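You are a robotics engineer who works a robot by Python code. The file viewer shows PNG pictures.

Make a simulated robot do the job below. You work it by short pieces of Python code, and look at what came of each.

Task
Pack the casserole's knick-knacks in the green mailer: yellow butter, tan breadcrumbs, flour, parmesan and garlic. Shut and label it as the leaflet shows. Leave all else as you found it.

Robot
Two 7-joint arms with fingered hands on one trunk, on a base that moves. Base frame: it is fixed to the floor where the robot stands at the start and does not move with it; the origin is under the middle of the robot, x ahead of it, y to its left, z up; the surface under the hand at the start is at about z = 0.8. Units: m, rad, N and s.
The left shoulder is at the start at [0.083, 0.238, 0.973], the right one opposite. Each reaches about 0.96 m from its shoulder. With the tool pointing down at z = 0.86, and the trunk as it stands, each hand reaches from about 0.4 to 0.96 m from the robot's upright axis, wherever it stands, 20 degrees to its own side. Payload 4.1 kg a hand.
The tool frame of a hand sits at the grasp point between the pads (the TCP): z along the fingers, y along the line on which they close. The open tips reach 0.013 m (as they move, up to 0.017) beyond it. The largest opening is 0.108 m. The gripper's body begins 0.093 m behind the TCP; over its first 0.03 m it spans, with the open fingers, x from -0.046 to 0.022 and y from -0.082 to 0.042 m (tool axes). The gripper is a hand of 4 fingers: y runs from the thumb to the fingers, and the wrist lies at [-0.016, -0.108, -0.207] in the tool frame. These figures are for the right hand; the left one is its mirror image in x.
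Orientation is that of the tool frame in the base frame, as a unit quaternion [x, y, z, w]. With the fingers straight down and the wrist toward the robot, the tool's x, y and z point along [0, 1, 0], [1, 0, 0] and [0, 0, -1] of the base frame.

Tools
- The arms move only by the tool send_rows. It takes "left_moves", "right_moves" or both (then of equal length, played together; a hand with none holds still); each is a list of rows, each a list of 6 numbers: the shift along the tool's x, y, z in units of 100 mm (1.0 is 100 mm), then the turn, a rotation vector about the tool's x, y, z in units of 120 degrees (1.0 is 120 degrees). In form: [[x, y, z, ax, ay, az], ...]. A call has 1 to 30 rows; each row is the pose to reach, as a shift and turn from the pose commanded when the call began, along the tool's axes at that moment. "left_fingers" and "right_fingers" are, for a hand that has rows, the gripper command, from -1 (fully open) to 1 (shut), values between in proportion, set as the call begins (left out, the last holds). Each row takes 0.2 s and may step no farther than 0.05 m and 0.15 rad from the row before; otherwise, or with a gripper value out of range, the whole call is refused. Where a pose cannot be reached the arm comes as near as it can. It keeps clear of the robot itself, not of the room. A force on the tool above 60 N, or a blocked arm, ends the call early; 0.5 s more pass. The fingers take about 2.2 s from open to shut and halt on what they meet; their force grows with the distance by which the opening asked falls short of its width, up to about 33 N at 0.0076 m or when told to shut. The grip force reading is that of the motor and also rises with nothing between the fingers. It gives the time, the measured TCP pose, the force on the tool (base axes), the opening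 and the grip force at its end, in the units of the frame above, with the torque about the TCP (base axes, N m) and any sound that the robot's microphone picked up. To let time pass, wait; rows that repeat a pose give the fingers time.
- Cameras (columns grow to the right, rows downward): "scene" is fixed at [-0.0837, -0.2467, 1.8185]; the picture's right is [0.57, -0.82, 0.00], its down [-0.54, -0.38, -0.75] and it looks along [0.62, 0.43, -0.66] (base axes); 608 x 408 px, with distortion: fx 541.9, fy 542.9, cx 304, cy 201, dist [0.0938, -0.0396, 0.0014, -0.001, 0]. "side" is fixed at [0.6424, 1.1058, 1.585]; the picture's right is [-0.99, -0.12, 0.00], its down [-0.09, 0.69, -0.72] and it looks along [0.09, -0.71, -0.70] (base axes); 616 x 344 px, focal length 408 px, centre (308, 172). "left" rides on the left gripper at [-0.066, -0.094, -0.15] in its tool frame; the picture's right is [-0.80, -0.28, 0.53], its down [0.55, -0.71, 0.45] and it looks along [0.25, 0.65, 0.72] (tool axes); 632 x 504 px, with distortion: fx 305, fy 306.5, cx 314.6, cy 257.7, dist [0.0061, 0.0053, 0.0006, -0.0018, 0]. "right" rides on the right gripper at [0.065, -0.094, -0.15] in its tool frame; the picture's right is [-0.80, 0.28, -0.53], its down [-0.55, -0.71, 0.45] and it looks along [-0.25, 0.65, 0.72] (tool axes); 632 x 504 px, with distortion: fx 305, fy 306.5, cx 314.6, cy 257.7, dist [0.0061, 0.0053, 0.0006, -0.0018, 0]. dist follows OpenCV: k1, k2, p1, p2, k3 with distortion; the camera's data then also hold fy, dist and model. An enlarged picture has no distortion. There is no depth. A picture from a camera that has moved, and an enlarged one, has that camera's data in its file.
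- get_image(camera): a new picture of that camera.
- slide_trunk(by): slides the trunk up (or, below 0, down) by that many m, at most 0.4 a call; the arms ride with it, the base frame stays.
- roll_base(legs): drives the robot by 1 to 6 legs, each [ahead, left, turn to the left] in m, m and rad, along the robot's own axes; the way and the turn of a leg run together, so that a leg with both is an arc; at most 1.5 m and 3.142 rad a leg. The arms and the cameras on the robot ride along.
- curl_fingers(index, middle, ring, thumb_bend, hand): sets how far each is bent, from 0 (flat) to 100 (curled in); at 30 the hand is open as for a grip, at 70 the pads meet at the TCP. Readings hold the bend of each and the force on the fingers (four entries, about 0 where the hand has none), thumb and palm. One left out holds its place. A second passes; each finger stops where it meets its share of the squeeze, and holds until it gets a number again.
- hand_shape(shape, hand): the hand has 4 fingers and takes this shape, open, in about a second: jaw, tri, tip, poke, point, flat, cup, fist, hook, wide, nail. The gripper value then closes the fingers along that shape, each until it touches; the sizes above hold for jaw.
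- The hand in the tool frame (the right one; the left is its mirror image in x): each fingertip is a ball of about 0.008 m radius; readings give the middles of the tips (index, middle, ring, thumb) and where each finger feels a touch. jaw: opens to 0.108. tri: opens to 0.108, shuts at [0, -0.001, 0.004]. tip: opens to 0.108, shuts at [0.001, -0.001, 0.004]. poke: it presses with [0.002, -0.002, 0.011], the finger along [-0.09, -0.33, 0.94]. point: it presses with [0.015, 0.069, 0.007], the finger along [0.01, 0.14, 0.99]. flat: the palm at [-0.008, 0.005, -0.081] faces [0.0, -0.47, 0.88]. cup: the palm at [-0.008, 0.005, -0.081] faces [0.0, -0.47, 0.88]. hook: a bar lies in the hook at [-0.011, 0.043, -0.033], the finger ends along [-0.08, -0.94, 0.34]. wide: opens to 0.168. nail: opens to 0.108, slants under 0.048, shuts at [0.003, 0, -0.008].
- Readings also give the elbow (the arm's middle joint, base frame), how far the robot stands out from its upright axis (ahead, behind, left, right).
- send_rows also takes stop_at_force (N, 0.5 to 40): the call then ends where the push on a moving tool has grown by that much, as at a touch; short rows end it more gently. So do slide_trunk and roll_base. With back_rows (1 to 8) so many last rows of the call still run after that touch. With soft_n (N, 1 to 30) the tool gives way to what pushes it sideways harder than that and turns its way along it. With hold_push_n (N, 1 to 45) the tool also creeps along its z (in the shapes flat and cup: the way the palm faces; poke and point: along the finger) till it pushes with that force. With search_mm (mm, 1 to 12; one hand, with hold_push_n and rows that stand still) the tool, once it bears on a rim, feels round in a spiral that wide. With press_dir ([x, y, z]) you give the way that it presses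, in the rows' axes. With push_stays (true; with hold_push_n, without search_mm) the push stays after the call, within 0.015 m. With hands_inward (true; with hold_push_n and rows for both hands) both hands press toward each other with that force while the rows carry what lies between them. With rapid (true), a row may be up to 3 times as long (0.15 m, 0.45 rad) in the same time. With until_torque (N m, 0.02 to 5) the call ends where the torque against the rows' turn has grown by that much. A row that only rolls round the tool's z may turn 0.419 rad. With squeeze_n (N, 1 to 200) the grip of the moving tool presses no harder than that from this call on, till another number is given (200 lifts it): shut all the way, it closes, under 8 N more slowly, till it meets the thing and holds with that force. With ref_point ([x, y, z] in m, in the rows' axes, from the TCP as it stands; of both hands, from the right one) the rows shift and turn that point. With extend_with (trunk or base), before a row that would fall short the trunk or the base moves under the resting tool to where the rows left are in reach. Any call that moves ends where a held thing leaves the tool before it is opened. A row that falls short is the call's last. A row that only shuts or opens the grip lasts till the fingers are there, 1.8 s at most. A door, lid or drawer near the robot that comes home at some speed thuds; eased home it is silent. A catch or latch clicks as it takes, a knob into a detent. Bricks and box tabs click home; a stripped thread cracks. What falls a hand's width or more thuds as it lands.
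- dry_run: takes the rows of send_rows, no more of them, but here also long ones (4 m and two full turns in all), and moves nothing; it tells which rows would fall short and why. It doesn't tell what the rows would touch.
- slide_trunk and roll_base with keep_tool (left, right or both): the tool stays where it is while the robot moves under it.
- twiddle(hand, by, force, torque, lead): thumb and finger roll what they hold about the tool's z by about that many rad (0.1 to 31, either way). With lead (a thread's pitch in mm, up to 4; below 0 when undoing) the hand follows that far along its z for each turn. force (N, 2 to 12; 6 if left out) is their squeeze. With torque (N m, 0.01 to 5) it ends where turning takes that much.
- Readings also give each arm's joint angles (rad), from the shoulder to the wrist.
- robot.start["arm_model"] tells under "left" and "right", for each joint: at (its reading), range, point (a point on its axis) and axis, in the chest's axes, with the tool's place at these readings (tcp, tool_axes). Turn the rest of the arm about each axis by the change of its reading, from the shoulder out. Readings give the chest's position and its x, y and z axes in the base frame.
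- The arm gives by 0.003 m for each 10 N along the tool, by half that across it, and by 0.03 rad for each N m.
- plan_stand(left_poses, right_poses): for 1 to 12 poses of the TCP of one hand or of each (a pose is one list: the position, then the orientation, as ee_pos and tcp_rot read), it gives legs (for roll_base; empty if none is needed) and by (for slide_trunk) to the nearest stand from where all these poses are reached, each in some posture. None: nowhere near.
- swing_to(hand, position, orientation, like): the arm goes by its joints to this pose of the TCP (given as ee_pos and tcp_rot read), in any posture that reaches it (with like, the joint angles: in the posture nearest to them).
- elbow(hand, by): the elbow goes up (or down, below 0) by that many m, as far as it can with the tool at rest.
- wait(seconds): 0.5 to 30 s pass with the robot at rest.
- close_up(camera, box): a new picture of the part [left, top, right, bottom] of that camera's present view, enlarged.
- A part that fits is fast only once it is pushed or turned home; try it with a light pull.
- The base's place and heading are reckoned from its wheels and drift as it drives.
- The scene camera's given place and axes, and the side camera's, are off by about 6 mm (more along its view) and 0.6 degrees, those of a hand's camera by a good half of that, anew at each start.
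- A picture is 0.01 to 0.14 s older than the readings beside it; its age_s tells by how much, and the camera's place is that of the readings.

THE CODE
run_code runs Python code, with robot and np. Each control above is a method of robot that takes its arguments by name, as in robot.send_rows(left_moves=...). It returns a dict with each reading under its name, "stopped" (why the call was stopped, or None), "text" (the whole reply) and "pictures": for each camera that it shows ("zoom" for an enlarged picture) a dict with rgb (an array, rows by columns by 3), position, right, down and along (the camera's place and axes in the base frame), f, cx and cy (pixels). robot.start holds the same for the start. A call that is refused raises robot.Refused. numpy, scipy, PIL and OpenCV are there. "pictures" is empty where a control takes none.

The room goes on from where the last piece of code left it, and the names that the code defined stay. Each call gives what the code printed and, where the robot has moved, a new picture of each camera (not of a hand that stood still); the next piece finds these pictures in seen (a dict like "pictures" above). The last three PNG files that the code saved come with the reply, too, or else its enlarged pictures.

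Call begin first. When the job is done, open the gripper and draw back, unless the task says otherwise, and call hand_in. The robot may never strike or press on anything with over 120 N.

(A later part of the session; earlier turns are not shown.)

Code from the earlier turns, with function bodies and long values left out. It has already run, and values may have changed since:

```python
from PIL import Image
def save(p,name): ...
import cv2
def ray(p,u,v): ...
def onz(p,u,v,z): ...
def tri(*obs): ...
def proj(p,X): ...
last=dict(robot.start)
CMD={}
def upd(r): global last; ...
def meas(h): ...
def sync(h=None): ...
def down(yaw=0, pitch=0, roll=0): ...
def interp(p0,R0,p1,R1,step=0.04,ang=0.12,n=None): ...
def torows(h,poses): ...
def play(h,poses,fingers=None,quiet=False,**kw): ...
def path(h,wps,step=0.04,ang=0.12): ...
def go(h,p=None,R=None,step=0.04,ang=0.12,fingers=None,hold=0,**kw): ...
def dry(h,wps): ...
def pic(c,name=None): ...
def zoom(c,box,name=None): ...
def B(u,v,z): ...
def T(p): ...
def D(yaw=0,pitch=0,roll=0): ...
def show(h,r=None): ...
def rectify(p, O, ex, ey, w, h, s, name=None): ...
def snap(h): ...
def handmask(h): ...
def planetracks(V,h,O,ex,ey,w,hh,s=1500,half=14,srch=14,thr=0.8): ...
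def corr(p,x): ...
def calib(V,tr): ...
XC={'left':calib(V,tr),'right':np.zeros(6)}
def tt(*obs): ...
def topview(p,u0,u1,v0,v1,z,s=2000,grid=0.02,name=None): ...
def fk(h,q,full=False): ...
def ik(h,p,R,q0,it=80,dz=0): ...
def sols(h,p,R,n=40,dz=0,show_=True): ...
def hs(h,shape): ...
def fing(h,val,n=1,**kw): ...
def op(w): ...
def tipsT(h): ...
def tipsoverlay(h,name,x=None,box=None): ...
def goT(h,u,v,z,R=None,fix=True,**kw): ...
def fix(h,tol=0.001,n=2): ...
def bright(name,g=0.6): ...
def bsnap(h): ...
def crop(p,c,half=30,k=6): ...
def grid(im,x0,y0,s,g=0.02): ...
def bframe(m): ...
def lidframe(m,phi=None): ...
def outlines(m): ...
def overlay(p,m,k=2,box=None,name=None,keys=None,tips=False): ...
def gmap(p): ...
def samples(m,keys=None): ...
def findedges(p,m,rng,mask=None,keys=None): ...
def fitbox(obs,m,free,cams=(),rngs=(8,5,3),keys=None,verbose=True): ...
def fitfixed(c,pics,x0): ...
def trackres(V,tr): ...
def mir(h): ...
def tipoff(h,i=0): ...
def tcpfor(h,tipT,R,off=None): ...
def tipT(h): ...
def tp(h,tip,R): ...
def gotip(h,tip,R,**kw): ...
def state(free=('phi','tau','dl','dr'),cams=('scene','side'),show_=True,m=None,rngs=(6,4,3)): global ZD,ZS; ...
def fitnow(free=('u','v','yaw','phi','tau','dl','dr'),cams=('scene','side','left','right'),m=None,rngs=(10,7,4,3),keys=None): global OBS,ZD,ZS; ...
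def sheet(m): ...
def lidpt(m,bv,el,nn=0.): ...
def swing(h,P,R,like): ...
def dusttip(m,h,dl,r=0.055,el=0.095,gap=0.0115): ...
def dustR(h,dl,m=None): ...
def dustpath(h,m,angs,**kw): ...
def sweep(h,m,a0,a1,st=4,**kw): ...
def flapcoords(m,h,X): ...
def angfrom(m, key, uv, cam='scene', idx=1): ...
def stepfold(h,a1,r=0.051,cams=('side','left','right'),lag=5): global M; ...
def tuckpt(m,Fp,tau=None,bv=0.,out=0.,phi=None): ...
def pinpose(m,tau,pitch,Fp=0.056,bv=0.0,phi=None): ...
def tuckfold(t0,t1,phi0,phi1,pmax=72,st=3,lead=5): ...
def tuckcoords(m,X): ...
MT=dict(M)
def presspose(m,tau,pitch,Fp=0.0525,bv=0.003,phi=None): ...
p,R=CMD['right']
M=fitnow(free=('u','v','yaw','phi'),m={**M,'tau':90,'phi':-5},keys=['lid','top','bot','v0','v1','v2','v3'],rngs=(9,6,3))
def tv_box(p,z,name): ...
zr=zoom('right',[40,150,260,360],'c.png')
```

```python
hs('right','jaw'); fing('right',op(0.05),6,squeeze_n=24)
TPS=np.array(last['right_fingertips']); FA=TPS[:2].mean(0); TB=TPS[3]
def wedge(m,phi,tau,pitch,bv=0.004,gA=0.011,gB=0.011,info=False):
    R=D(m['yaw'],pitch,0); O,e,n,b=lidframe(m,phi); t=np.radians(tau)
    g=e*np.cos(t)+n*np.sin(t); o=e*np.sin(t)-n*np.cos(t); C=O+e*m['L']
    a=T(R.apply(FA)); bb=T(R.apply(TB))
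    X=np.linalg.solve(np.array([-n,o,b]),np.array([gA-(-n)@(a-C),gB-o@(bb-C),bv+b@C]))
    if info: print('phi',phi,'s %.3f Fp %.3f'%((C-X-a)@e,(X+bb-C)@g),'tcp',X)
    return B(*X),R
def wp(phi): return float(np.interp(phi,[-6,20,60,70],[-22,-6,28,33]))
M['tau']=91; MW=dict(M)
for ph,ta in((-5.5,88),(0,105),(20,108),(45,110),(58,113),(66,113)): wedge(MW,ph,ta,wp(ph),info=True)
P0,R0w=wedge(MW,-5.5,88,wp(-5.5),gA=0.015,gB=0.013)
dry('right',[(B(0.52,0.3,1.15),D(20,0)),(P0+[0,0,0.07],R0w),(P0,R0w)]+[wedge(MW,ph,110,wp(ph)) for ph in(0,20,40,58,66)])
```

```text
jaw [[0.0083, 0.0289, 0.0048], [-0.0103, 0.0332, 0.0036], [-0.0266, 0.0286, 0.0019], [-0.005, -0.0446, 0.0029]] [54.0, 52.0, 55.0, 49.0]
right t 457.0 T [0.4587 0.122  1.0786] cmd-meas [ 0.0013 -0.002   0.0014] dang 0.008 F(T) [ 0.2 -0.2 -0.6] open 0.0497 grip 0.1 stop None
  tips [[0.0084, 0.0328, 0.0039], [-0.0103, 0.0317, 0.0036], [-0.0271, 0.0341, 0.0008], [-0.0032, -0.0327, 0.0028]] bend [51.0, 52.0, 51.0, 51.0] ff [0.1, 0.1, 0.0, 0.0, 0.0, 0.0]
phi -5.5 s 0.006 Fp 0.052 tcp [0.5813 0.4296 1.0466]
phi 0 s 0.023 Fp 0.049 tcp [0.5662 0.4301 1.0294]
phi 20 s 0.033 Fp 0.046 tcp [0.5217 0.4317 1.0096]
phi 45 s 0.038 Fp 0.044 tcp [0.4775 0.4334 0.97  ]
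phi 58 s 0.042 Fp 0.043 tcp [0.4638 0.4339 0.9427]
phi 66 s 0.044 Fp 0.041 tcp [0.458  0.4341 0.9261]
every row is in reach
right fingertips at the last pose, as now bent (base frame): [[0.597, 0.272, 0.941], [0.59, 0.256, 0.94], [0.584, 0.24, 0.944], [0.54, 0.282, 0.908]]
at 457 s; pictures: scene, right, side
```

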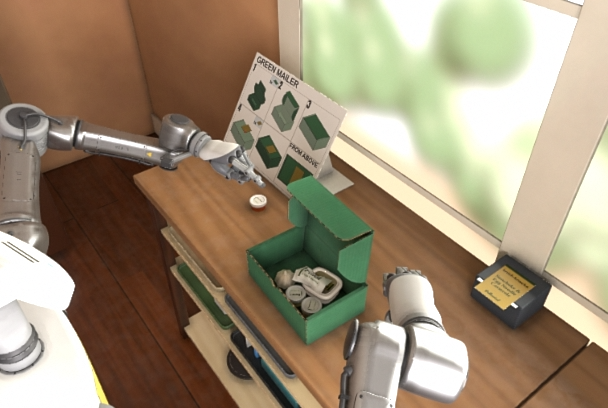

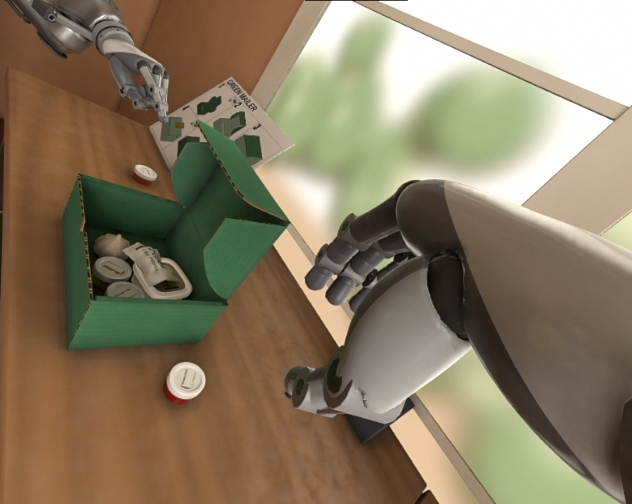

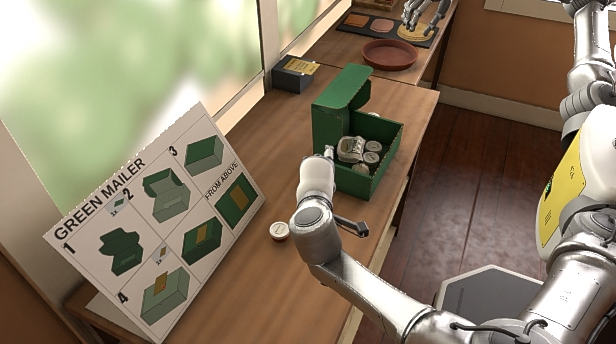

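```python
play('right',path('right',[(B(0.52,0.3,1.15),D(20,0)),(P0+[0,0,0.07],R0w)],step=0.03))
go('right',P0+[0,0,0.02],R0w,step=0.01); fix('right')
go('right',P0,R0w,step=0.005)
def closepath(seq):
    ps=path('right',[wedge(MW,ph,ta,wp(ph),gA=gA) for ph,ta,gA in seq],step=0.005,ang=0.04)
    r=play('right',ps+[ps[-1]]*2); print('   ',seq[-1],last['right_finger forces'],last['right_joint angles']); return r
closepath([(-5.5,95,0.015),(-5.5,105,0.014)])
closepath([(-3,106,0.011),(5,107,0.011),(12,108,0.011),(20,108,0.011)])
KB=['lid','top','bot','v0','v1','v2','v3']
M=fitnow(free=('u','v','yaw','phi'),m={**M,'tau':107,'phi':18},keys=KB+['tuck'],rngs=(9,6,3),cams=('scene','side','left'))
```

```text
right t 460.0 T [0.5837 0.4289 1.1158] cmd-meas [0.0017 0.0005 0.0023] dang 0.009 F(T) [-0.3 -0.2  0.4] open 0.0497 grip 0.1 stop None
right t 462.1 T [0.5841 0.4304 1.0683] cmd-meas [ 0.0014 -0.001  -0.0002] dang 0.007 F(T) [ 0.5 -0.4  0.1] open 0.0497 grip 0.0 stop None
right t 463.3 T [0.5853 0.4293 1.0671] cmd-meas [0.0002 0.0001 0.001 ] dang 0.009 F(T) [-0.4  0.6  0.4] open 0.0497 grip 0.1 stop None
right t 464.5 T [0.5855 0.4282 1.0455] cmd-meas [-0.0001  0.0012  0.0026] dang 0.009 F(T) [ 0.4  0.5 -0.3] open 0.0497 grip 0.0 stop None
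right t 465.8 T [0.5823 0.4295 1.0309] cmd-meas [0.0006 0.     0.0012] dang 0.010 F(T) [-1.8  0.3  2. ] open 0.0503 grip 0.1 stop None
    (-5.5, 105, 0.014) [0.0, 0.0, 0.0, 0.1, 1.5, 0.0] [2.196, 0.583, -1.723, 1.211, 2.066, -1.417, 1.038]
right t 469.5 T [0.5218 0.4333 1.0091] cmd-meas [-0.0002 -0.0015  0.0005] dang 0.010 F(T) [0.2 0.2 1.7] open 0.0506 grip 0.2 stop None
    (20, 108, 0.011) [0.9, 0.6, 0.0, 0.0, 1.3, 0.0] [2.342, 0.759, -1.845, 1.813, 1.785, -1.131, 1.491]
n [18, 22, 41] rms 1.29 {'u': 0.5822, 'v': 0.4239, 'yaw': -1.8966, 'phi': 17.9426}
at 469 s; pictures: scene, right, side, s.png
```

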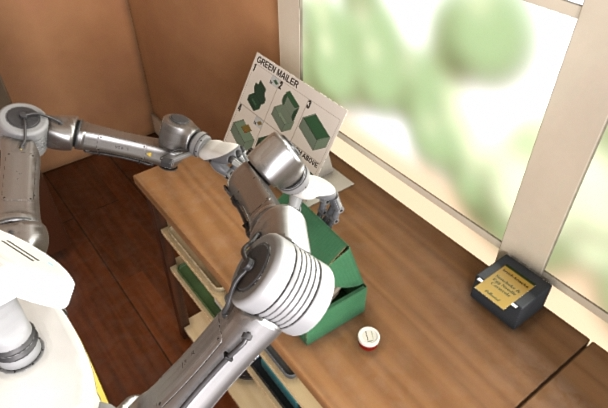

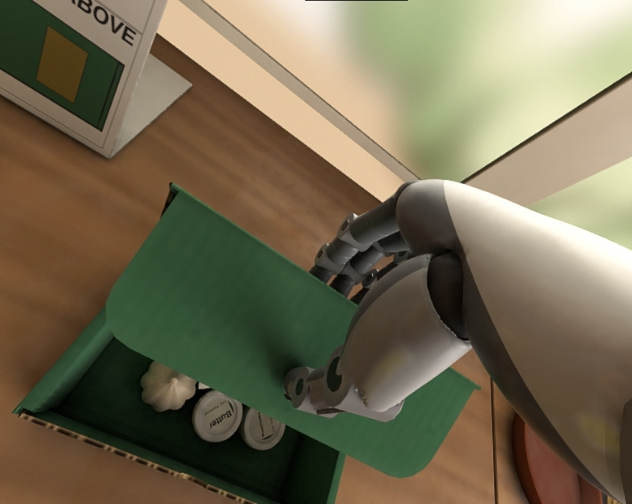

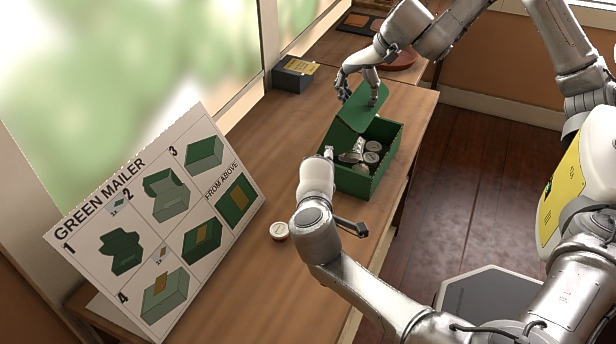

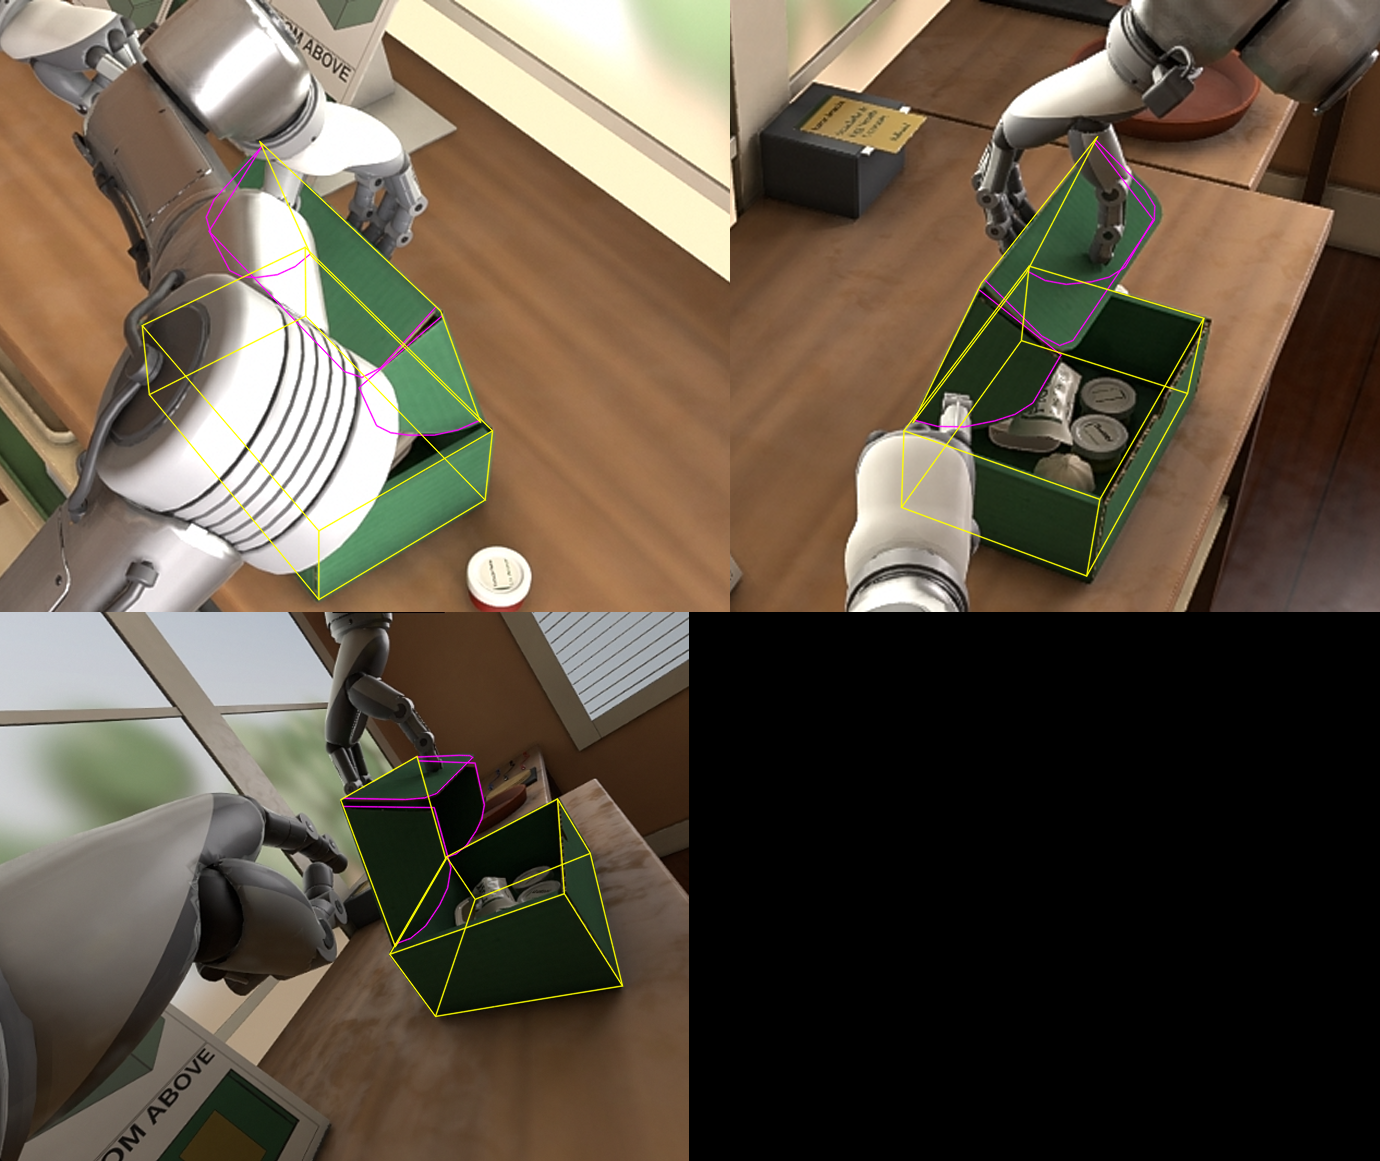

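```python
closepath([(28,109,0.011),(38,111,0.011)])
M=fitnow(free=('u','v','yaw','phi'),m={**M,'tau':110,'phi':36},keys=KB+['tuck'],rngs=(9,6,3),cams=('scene','side','left'))
closepath([(46,113,0.011),(55,114,0.011)])
M=fitnow(free=('u','v','yaw','phi'),m={**M,'tau':112,'phi':53},keys=KB,rngs=(9,6,3),cams=('scene','side','left'))
zoom('left',[380,140,600,330],'a.png'); zoom('side',[320,90,420,210],'b.png')
```

```text
right t 471.9 T [0.4879 0.4335 0.9817] cmd-meas [ 0.0008 -0.0006  0.0001] dang 0.004 F(T) [ 0.6 -0.3  2.1] open 0.05 grip 0.1 stop None
    (38, 111, 0.011) [1.5, 1.6, 0.0, 0.0, 1.9, 0.0] [2.421, 0.792, -1.97, 2.162, 1.339, -1.066, 1.963]
n [18, 23, 42] rms 1.31 {'u': 0.5821, 'v': 0.4235, 'yaw': -2.0338, 'phi': 36.412}
right t 474.4 T [0.4661 0.4351 0.9491] cmd-meas [ 0.0014 -0.0014 -0.0007] dang 0.007 F(T) [-1.4  0.2  1.7] open 0.05 grip 0.1 stop None
    (55, 114, 0.011) [1.2, 0.9, 0.0, 0.1, 2.5, 0.0] [2.388, 0.733, -2.051, 2.37, 0.925, -1.262, 2.365]
n [19, 18, 36] rms 1.01 {'u': 0.5821, 'v': 0.4232, 'yaw': -2.0084, 'phi': 52.996}
at 475 s; pictures: scene, right, side, s.png, a.png, b.png
```

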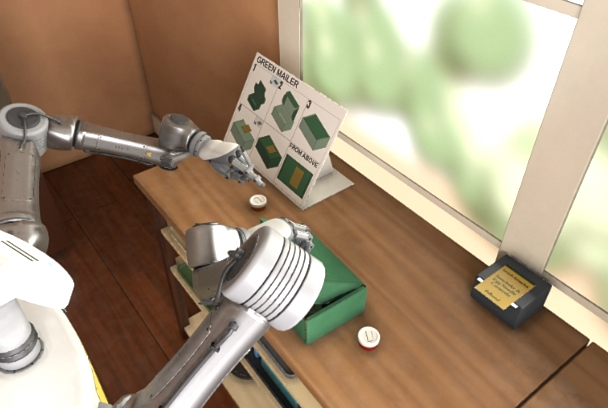

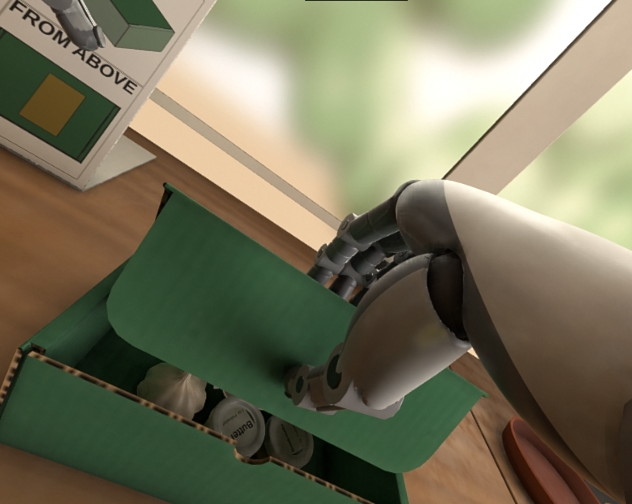

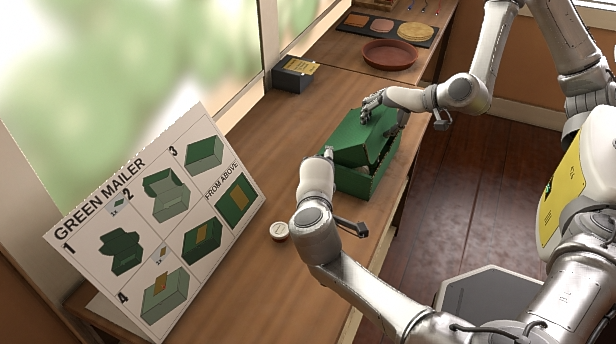

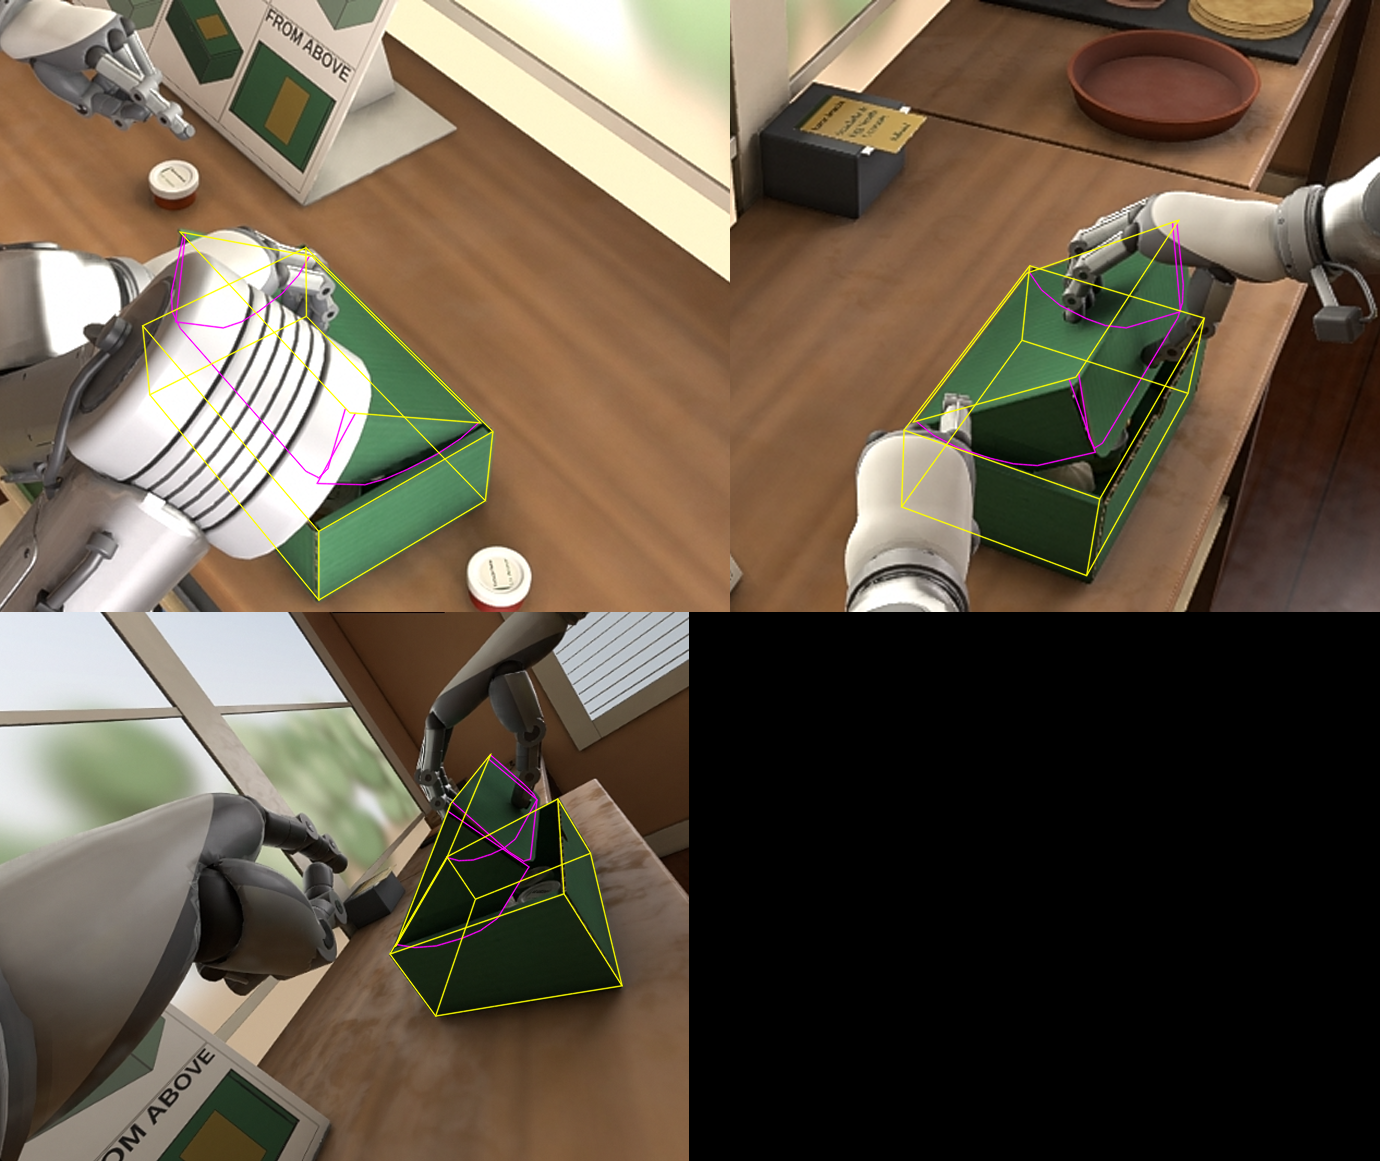

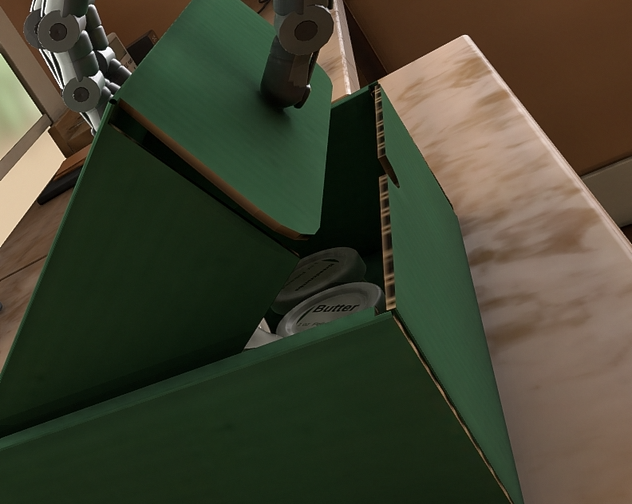

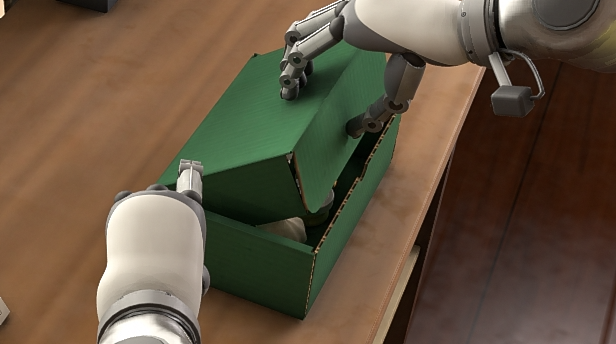

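```python
def wp(phi): return float(np.interp(phi,[-6,20,55,70],[-22,-6,23.75,24]))
closepath([(60,114,0.011),(64,113,0.011)])
zoom('left',[380,140,600,330],'a.png')
if sum(last['right_finger forces'][:3])<6:
    closepath([(68,110,0.011)])
zoom('left',[380,140,600,330],'b.png'); zoom('side',[320,90,420,210],'c.png'); print(tipsT('right'))
```

```text
right t 476.5 T [0.4603 0.4354 0.9318] cmd-meas [ 0.001  -0.0014  0.    ] dang 0.008 F(T) [-1.4 -1.   2.7] open 0.0509 grip 0.0 stop None
    (64, 113, 0.011) [1.7, 1.9, 0.0, 0.0, 2.3, 0.0] [2.358, 0.709, -2.059, 2.393, 0.885, -1.3, 2.414]
right t 477.5 T [0.4573 0.4354 0.9238] cmd-meas [ 0.0004 -0.0013  0.0014] dang 0.006 F(T) [-1.  -0.3  2.2] open 0.0501 grip 0.1 stop None
    (68, 110, 0.011) [0.9, 2.5, 0.0, 0.0, 2.0, 0.1] [2.347, 0.7, -2.059, 2.403, 0.873, -1.312, 2.433]
[[0.4885 0.4425 0.9327]
 [0.4884 0.4238 0.9336]
 [0.4876 0.407  0.9369]
 [0.4275 0.4332 0.9084]]
at 478 s; pictures: scene, right, side, a.png, b.png, c.png
```

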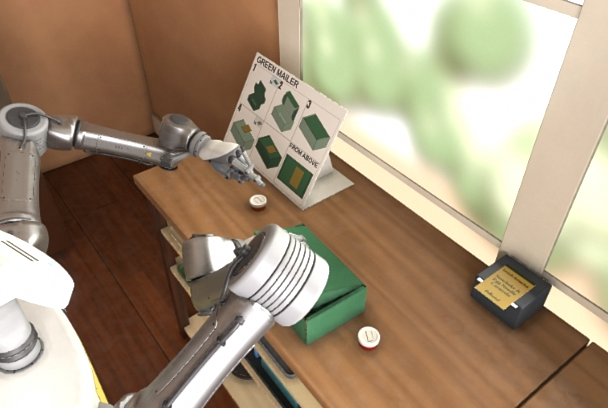

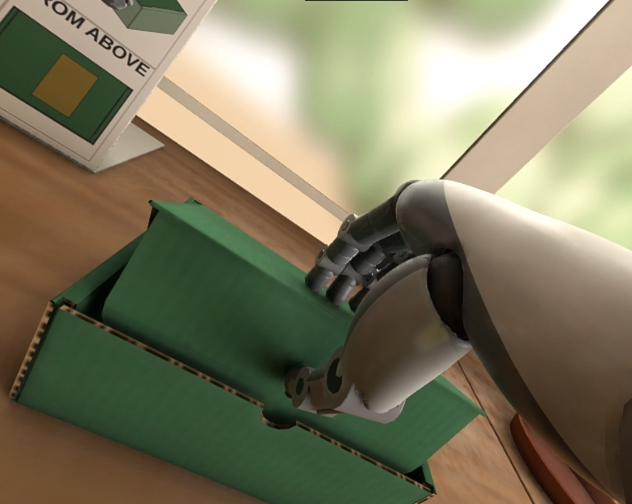

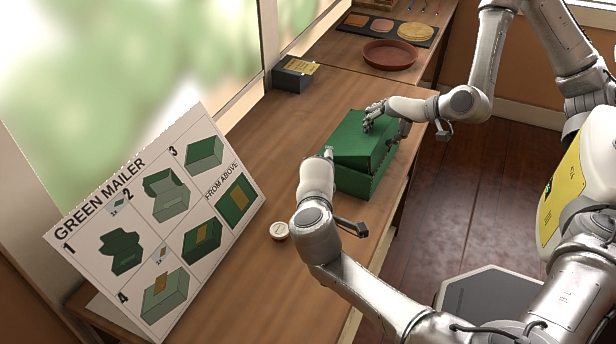

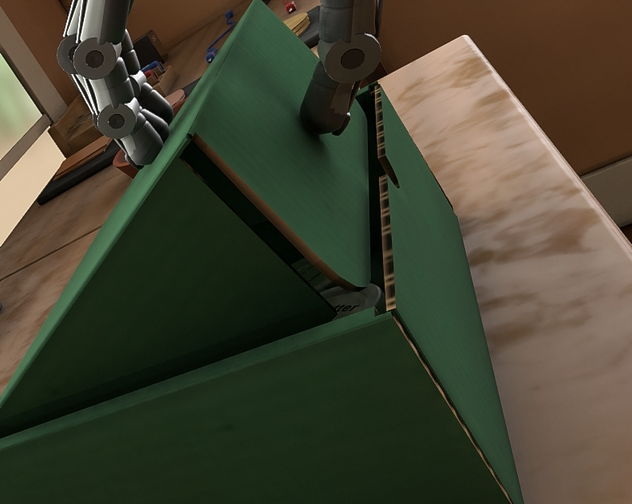

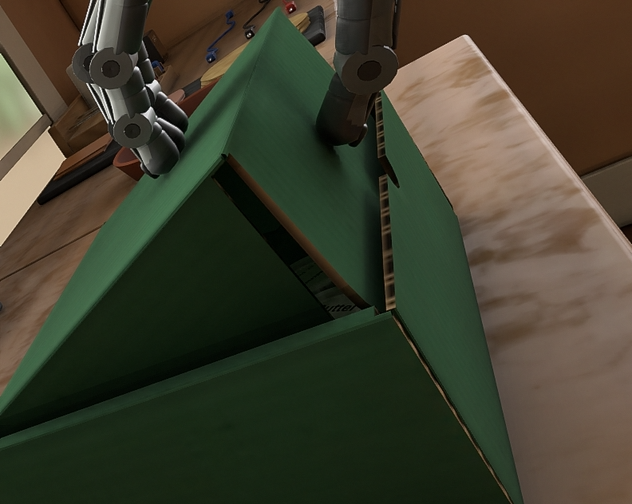

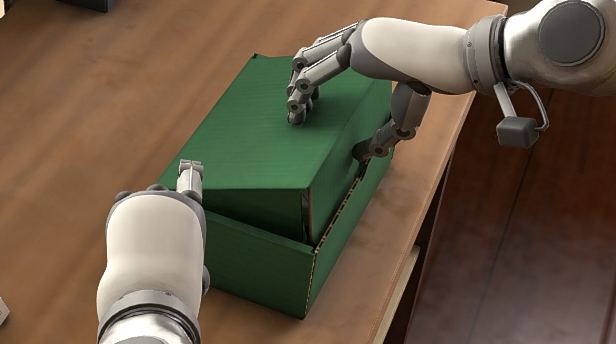

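```python
closepath([(71.5,106,0.011)])
r=upd(robot.curl_fingers(thumb_bend=26,hand='right')); print(r['right_fingertips'],r['right_finger forces'])
FA=np.array(last['right_fingertips'])[:2].mean(0)
O,e,n,b=lidframe(MW,71.5); d=tipsT('right')[:2].mean(0)-O; EL=d@e; print(EL,d@n,tipsT('right'))
def lidpress(phi,pitch,el=None,bv=0.006,m=None):
    m=m or MW; R=D(m['yaw'],pitch,0); O,e,n,b=lidframe(m,phi)
    return (B(*(O+e*(el or EL)-n*0.011+b*bv))-R.apply(FA),R)
for ph,pit in((75,21),(79,18),(83,15),(86,13)):
    ps=path('right',[lidpress(ph,pit)],step=0.003,ang=0.02); r=play('right',ps+[ps[-1]]*2,quiet=True)
    print(ph,T(last['right_wrist_force']).round(1),last['right_finger forces'],[k for k in r if 'sound' in k or 'hear' in k], r['stopped'])
    if sum(last['right_finger forces'][:3])>10: break
zoom('left',[380,140,600,330],'b.png'); zoom('side',[300,90,420,210],'c.png'); print(r['text'][-300:])
```

```text
right t 478.4 T [0.4543 0.4347 0.919 ] cmd-meas [-0.0001 -0.0005  0.0004] dang 0.007 F(T) [-0.2  0.3  1.8] open 0.0495 grip 0.0 stop None
    (71.5, 106, 0.011) [0.3, 2.8, 0.1, 0.0, 1.6, 0.1] [2.34, 0.693, -2.061, 2.416, 0.862, -1.326, 2.449]
[[0.0092, 0.0321, 0.0034], [-0.0098, 0.0337, 0.005], [-0.0271, 0.0341, 0.0008], [-0.0076, -0.0639, 0.0006]] [0.4, 0.7, 0.0, 0.0, 0.0, 0.0]
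0.10740407153106787 -0.010561919745073043 [[0.4856 0.4427 0.9287]
 [0.4869 0.4236 0.9278]
 [0.4848 0.4064 0.9318]
 [0.3961 0.4299 0.8921]]
75 [ 1.5 -0.   2.3] [0.4, 1.9, 0.0, 0.1, 0.1, 0.1] [] None
79 [ 0.1 -0.9  1.2] [0.0, 1.4, 0.1, 0.0, 0.0, 0.0] [] None
83 [ 1.2 -0.2  2.1] [0.1, 1.6, 0.1, 0.0, 0.1, 0.1] [] None
86 [-0.3 -0.2  1.4] [0.0, 0.6, 0.0, 0.1, 0.0, 0.0] [] None
bout the tool's z of: [1.571, -6.283]
trunk travel left (down, up): [-0.48, 0.46]
robot x, y, heading: [0.0294, 0.4345, -0.302]
stands out: [0.656, 0.289, 0.659, 0.362]
chest position: [0.0369, 0.4364, 0.9729]
chest axes: [[0.9538, -0.3005, -0.0036], [0.3005, 0.9538, -0.0017], [0.0039, 0.0005, 1.0]]
at 484 s; pictures: scene, right, side, b.png, c.png
```

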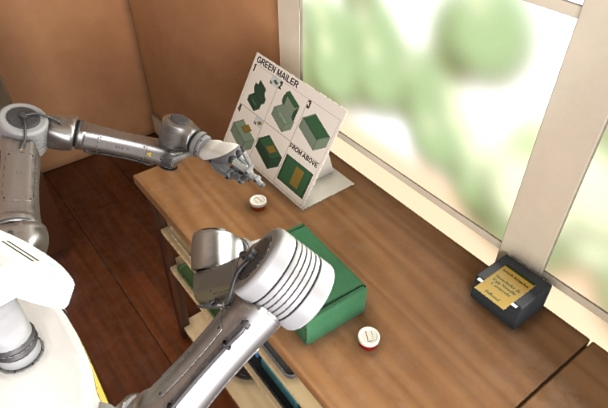

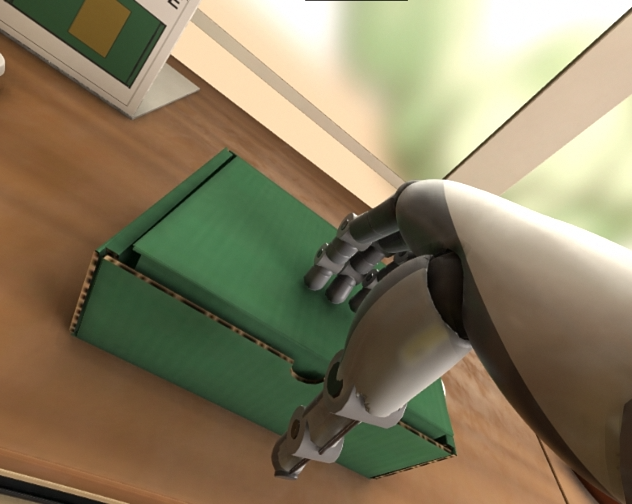

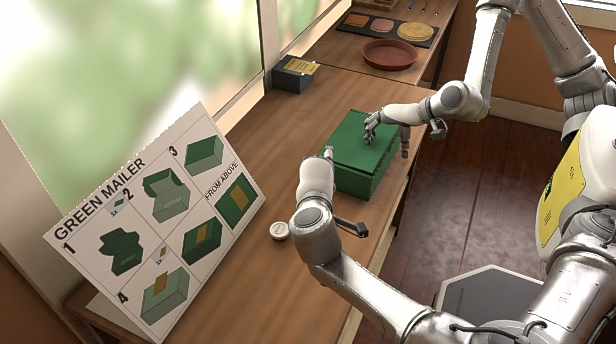

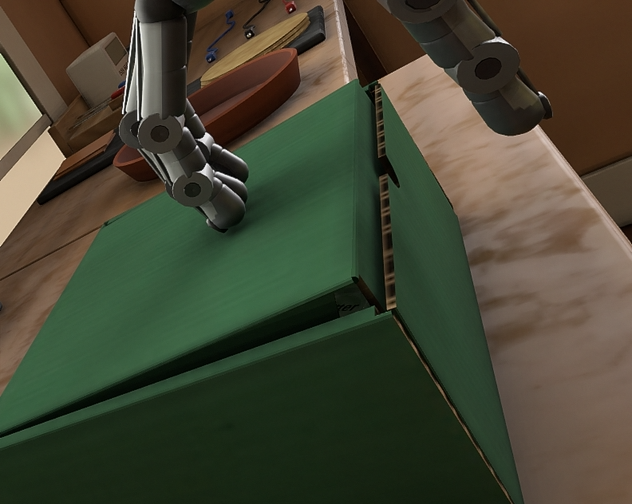

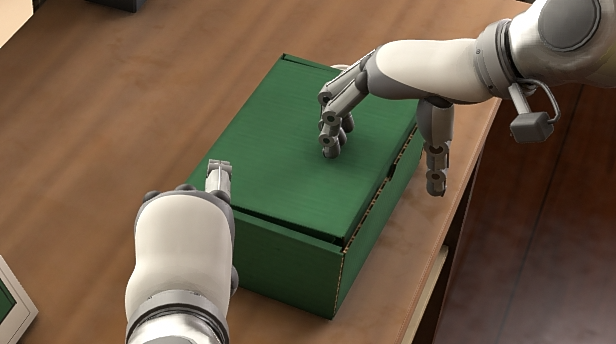

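```python
def heard(r):
    return [l for l in r['text'].split('\n') if any(w in l.lower() for w in('sound','heard','click','microphone','thud','crack'))]
for ph in (88,89.5,91,92.5,94):
    ps=path('right',[lidpress(ph,12)],step=0.002,ang=0.02); r=play('right',ps+[ps[-1]]*2,quiet=True)
    print(ph,T(last['right_wrist_force']).round(1),last['right_finger forces'],tipsT('right')[:3,2],heard(r))
    if sum(last['right_finger forces'][:3])>6: break
zoom('left',[380,140,600,330],'b.png'); zoom('side',[300,90,420,210],'c.png'); print(r['text'])
```

```text
88 [1.  0.6 0.3] [0.1, 0.8, 0.0, 0.0, 0.0, 0.1] [0.8991 0.8975 0.9021] []
89.5 [1.2 0.7 1.4] [0.0, 1.4, 0.0, 0.0, 0.0, 0.0] [0.897  0.8954 0.9   ] []
91 [0.6 0.6 0.7] [0.0, 1.4, 0.0, 0.0, 0.0, 0.0] [0.8932 0.8928 0.8962] []
92.5 [0.6 1.  5. ] [0.0, 5.3, 0.0, 0.0, 0.0, 0.0] [0.8914 0.8915 0.8945] []
94 [ 0.  -2.   8.7] [2.3, 7.3, 0.0, 0.0, 0.1, 0.0] [0.8918 0.8918 0.8948] []
time_s: 488.1
left_ee_pos: [0.6946, 0.4815, 0.952]
left_tcp_rot: [0.939, 0.054, 0.022, 0.34]
left_wrist_force: [0.2, 0.0, 0.4]
left_mean force: [-0.22, -0.16, 0.04]
left_moment: [-0.03, -0.01, -0.01]
left_opening: 0.1038
left_grasp_force: 0.1
left_shape: point
left_bend: [28.0, 99.0, 100.0, 98.0]
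left_finger forces: [0.1, 0.0, 0.1, 0.0, 0.0, 0.0]
left_fingertips: [[-0.0148, 0.0676, 0.0002], [0.011, -0.0073, -0.0609], [0.0269, -0.0102, -0.0682], [-0.0115, 0.0336, -0.0289]]
left_joint angles: [1.593, 1.578, -1.808, 1.864, 0.326, 0.62, 1.255]
left_elbow: [0.4279, 0.9169, 1.0973]
right_ee_pos: [0.5568, 0.2811, 0.888]
right_tcp_rot: [0.815, 0.569, 0.063, 0.092]
right_wrist_force: [-0.6, -1.9, 8.7]
right_mean force: [-1.22, -1.93, 9.72]
right_moment: [-0.16, -0.3, -0.04]
right_opening: 0.0846
right_grasp_force: 4.8
right_shape: fingers
right_bend: [51.0, 51.0, 51.0, 31.0]
right_finger forces: [2.3, 7.3, 0.0, 0.0, 0.1, 0.0]
right_fingertips: [[0.0092, 0.0321, 0.0034], [-0.0097, 0.0339, 0.0038], [-0.0271, 0.0341, 0.0008], [-0.0086, -0.0651, 0.0007]]
right_touch: [[0.0131, 0.0344, 0.0129], [-0.0112, 0.0319, 0.0116], -, -]
right_joint angles: [2.304, 0.702, -2.028, 2.368, 1.012, -1.192, 2.346]
right_elbow: [0.2999, 0.0598, 1.267]
right joints allow a turn about the tool's z of: [1.571, -6.283]
trunk travel left (down, up): [-0.48, 0.46]
robot x, y, heading: [0.0294, 0.4345, -0.302]
stands out: [0.655, 0.289, 0.658, 0.36]
chest position: [0.036, 0.4364, 0.973]
chest axes: [[0.9537, -0.3007, -0.0027], [0.3007, 0.9537, -0.0014], [0.003, 0.0006, 1.0]]
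at 488 s; pictures: scene, right, side, b.png, c.png
```

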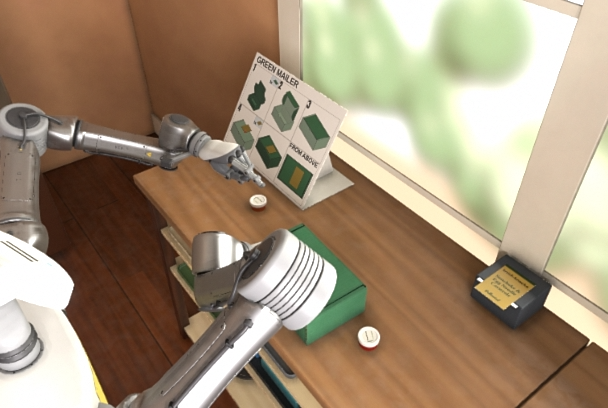

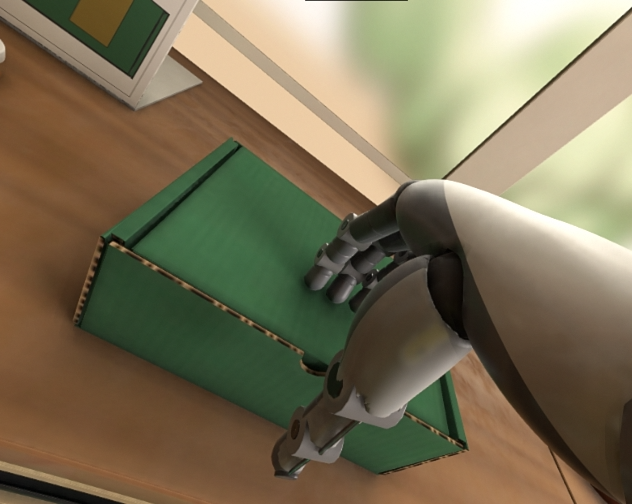

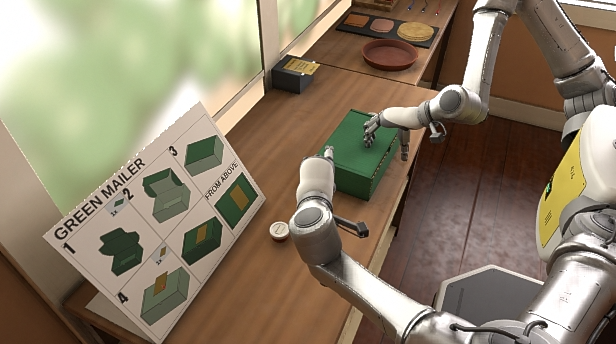

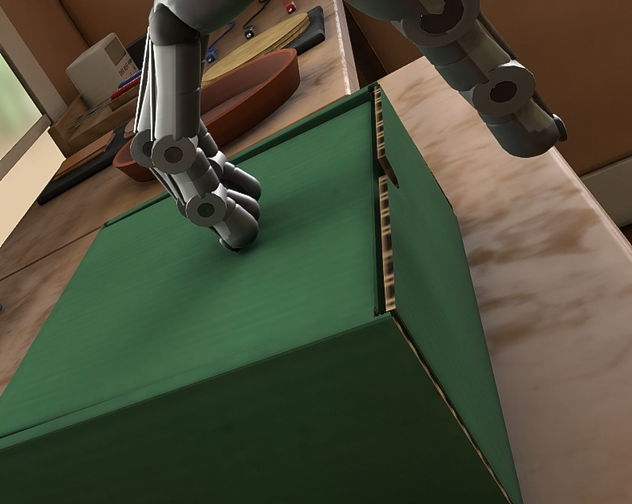

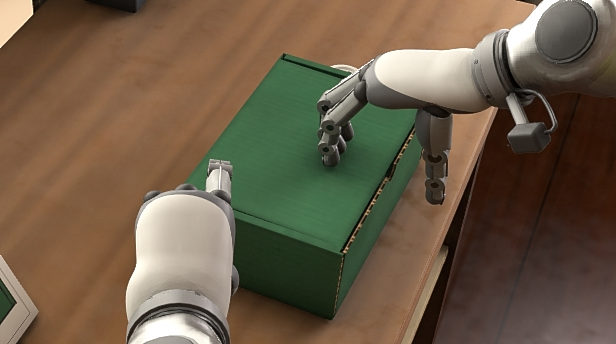

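```python
play('right',[lidpress(93,12)]*2,quiet=True)
r=upd(robot.wait(seconds=10)); print(r['right_finger forces'],heard(r))
for ph in (91,89,87,84,80):
    ps=path('right',[lidpress(ph,12)],step=0.002,ang=0.02); r=play('right',ps+[ps[-1]]*2,quiet=True)
    print(ph,last['right_finger forces'],tipsT('right')[:3,2],heard(r))
upd(robot.wait(seconds=3))
zoom('left',[380,140,600,330],'b.png'); zoom('side',[300,90,420,210],'c.png')
```

```text
[0.0, 6.4, 0.0, 0.1, 0.0, 0.0] []
91 [0.1, 0.7, 0.0, 0.1, 0.0, 0.0] [0.8936 0.8937 0.8965] []
89 [0.0, 0.0, 0.1, 0.0, 0.0, 0.0] [0.896  0.8948 0.899 ] []
87 [0.0, 0.0, 0.0, 0.0, 0.0, 0.1] [0.9002 0.899  0.9032] []
84 [0.0, 0.0, 0.0, 0.0, 0.1, 0.0] [0.9064 0.9052 0.9094] []
80 [0.0, 0.0, 0.0, 0.0, 0.0, 0.1] [0.9119 0.9107 0.9149] []
at 507 s; pictures: scene, right, side, b.png, c.png
```

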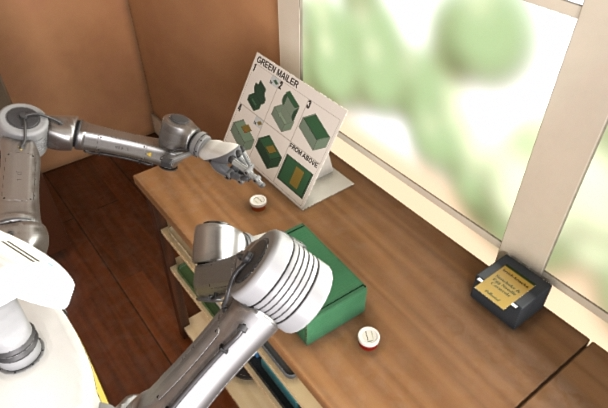

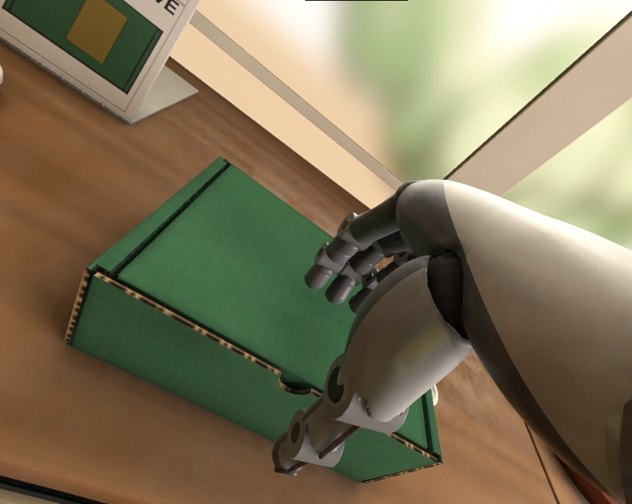

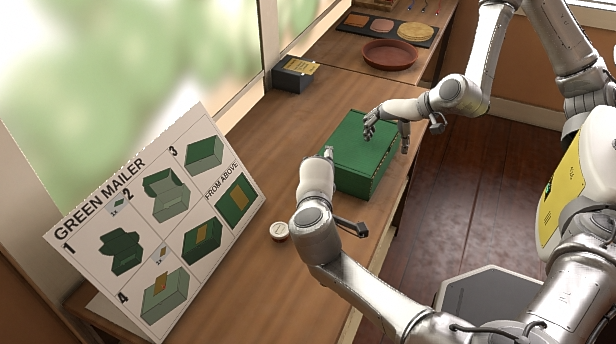

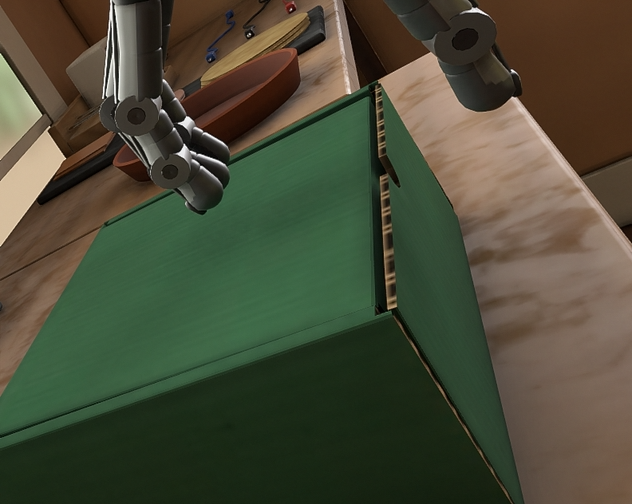

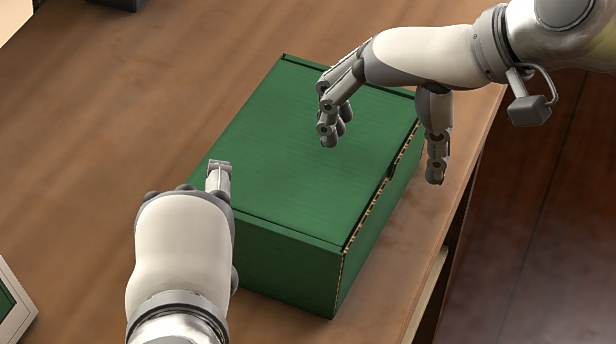

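```python
p,R=CMD['right']; go('right',p+[0,0,0.08],R,step=0.02)
hs('right','tri')
LV=[]
def lsnap(box=None):
    p=snap('right'); X=B(0.83,0.13,0.87); uv=proj(corr(p,XC['right']),X)[0]
    d=np.linalg.norm(X-p['position']); hw=0.1*305/d
    z=dict(zoom('right',[max(0,uv[0]-hw),max(0,uv[1]-hw*0.8),min(632,uv[0]+hw),min(504,uv[1]+hw*0.8)])); LV.append(z); return z
wps=[(B(0.55,0.2,1.0),D(0,5)),(B(0.70,0.06,0.96),D(0,10)),(B(0.72,0.04,0.90),D(20,40)),(B(0.72,0.13,0.93),D(-15,25))]
dry('right',wps)
go('right',*wps[0],step=0.03)
for w in wps[1:]:
    go('right',*w,step=0.03); lsnap()
for z,n in zip(LV,'abc'): save(z,n+'.png')
print(last['right_joint angles'])
```

```text
right t 508.5 T [0.4475 0.4372 0.9894] cmd-meas [ 0.0005 -0.0005  0.0015] dang 0.003 F(T) [-0.5 -0.3  0. ] open 0.0839 grip 0.0 stop None
tri [[0.0088, 0.0598, 0.0048], [-0.0098, 0.061, 0.0054], [-0.0264, -0.0079, -0.057], [-0.0069, -0.0603, 0.0027]] [32.0, 30.0, 94.0, 32.0]
every row is in reach
right fingertips at the last pose, as now bent (base frame): [[0.776, -0.119, 0.95], [0.766, -0.136, 0.949], [0.683, -0.102, 0.976], [0.674, -0.072, 0.901]]
right t 511.8 T [0.5479 0.1994 0.9992] cmd-meas [0.0021 0.0006 0.0008] dang 0.005 F(T) [-0.3 -1.4 -0.6] open 0.1034 grip 0.0 stop None
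right t 514.4 T [0.6994 0.0606 0.9558] cmd-meas [ 0.0006 -0.0006  0.0042] dang 0.007 F(T) [ 0.2  0.4 -0.2] open 0.1034 grip 0.0 stop None
right t 516.7 T [0.7169 0.0397 0.8981] cmd-meas [0.0031 0.0003 0.0019] dang 0.005 F(T) [ 0.4 -0.5 -0.2] open 0.1034 grip 0.1 stop None
right t 519.0 T [0.7186 0.1294 0.9282] cmd-meas [0.0014 0.0006 0.0018] dang 0.006 F(T) [0.9 0.4 0.4] open 0.1034 grip 0.2 stop None
[1.541, 1.138, -1.484, 1.73, 0.644, -1.124, 1.529]
at 520 s; pictures: scene, right, side, a.png, b.png, c.png
```

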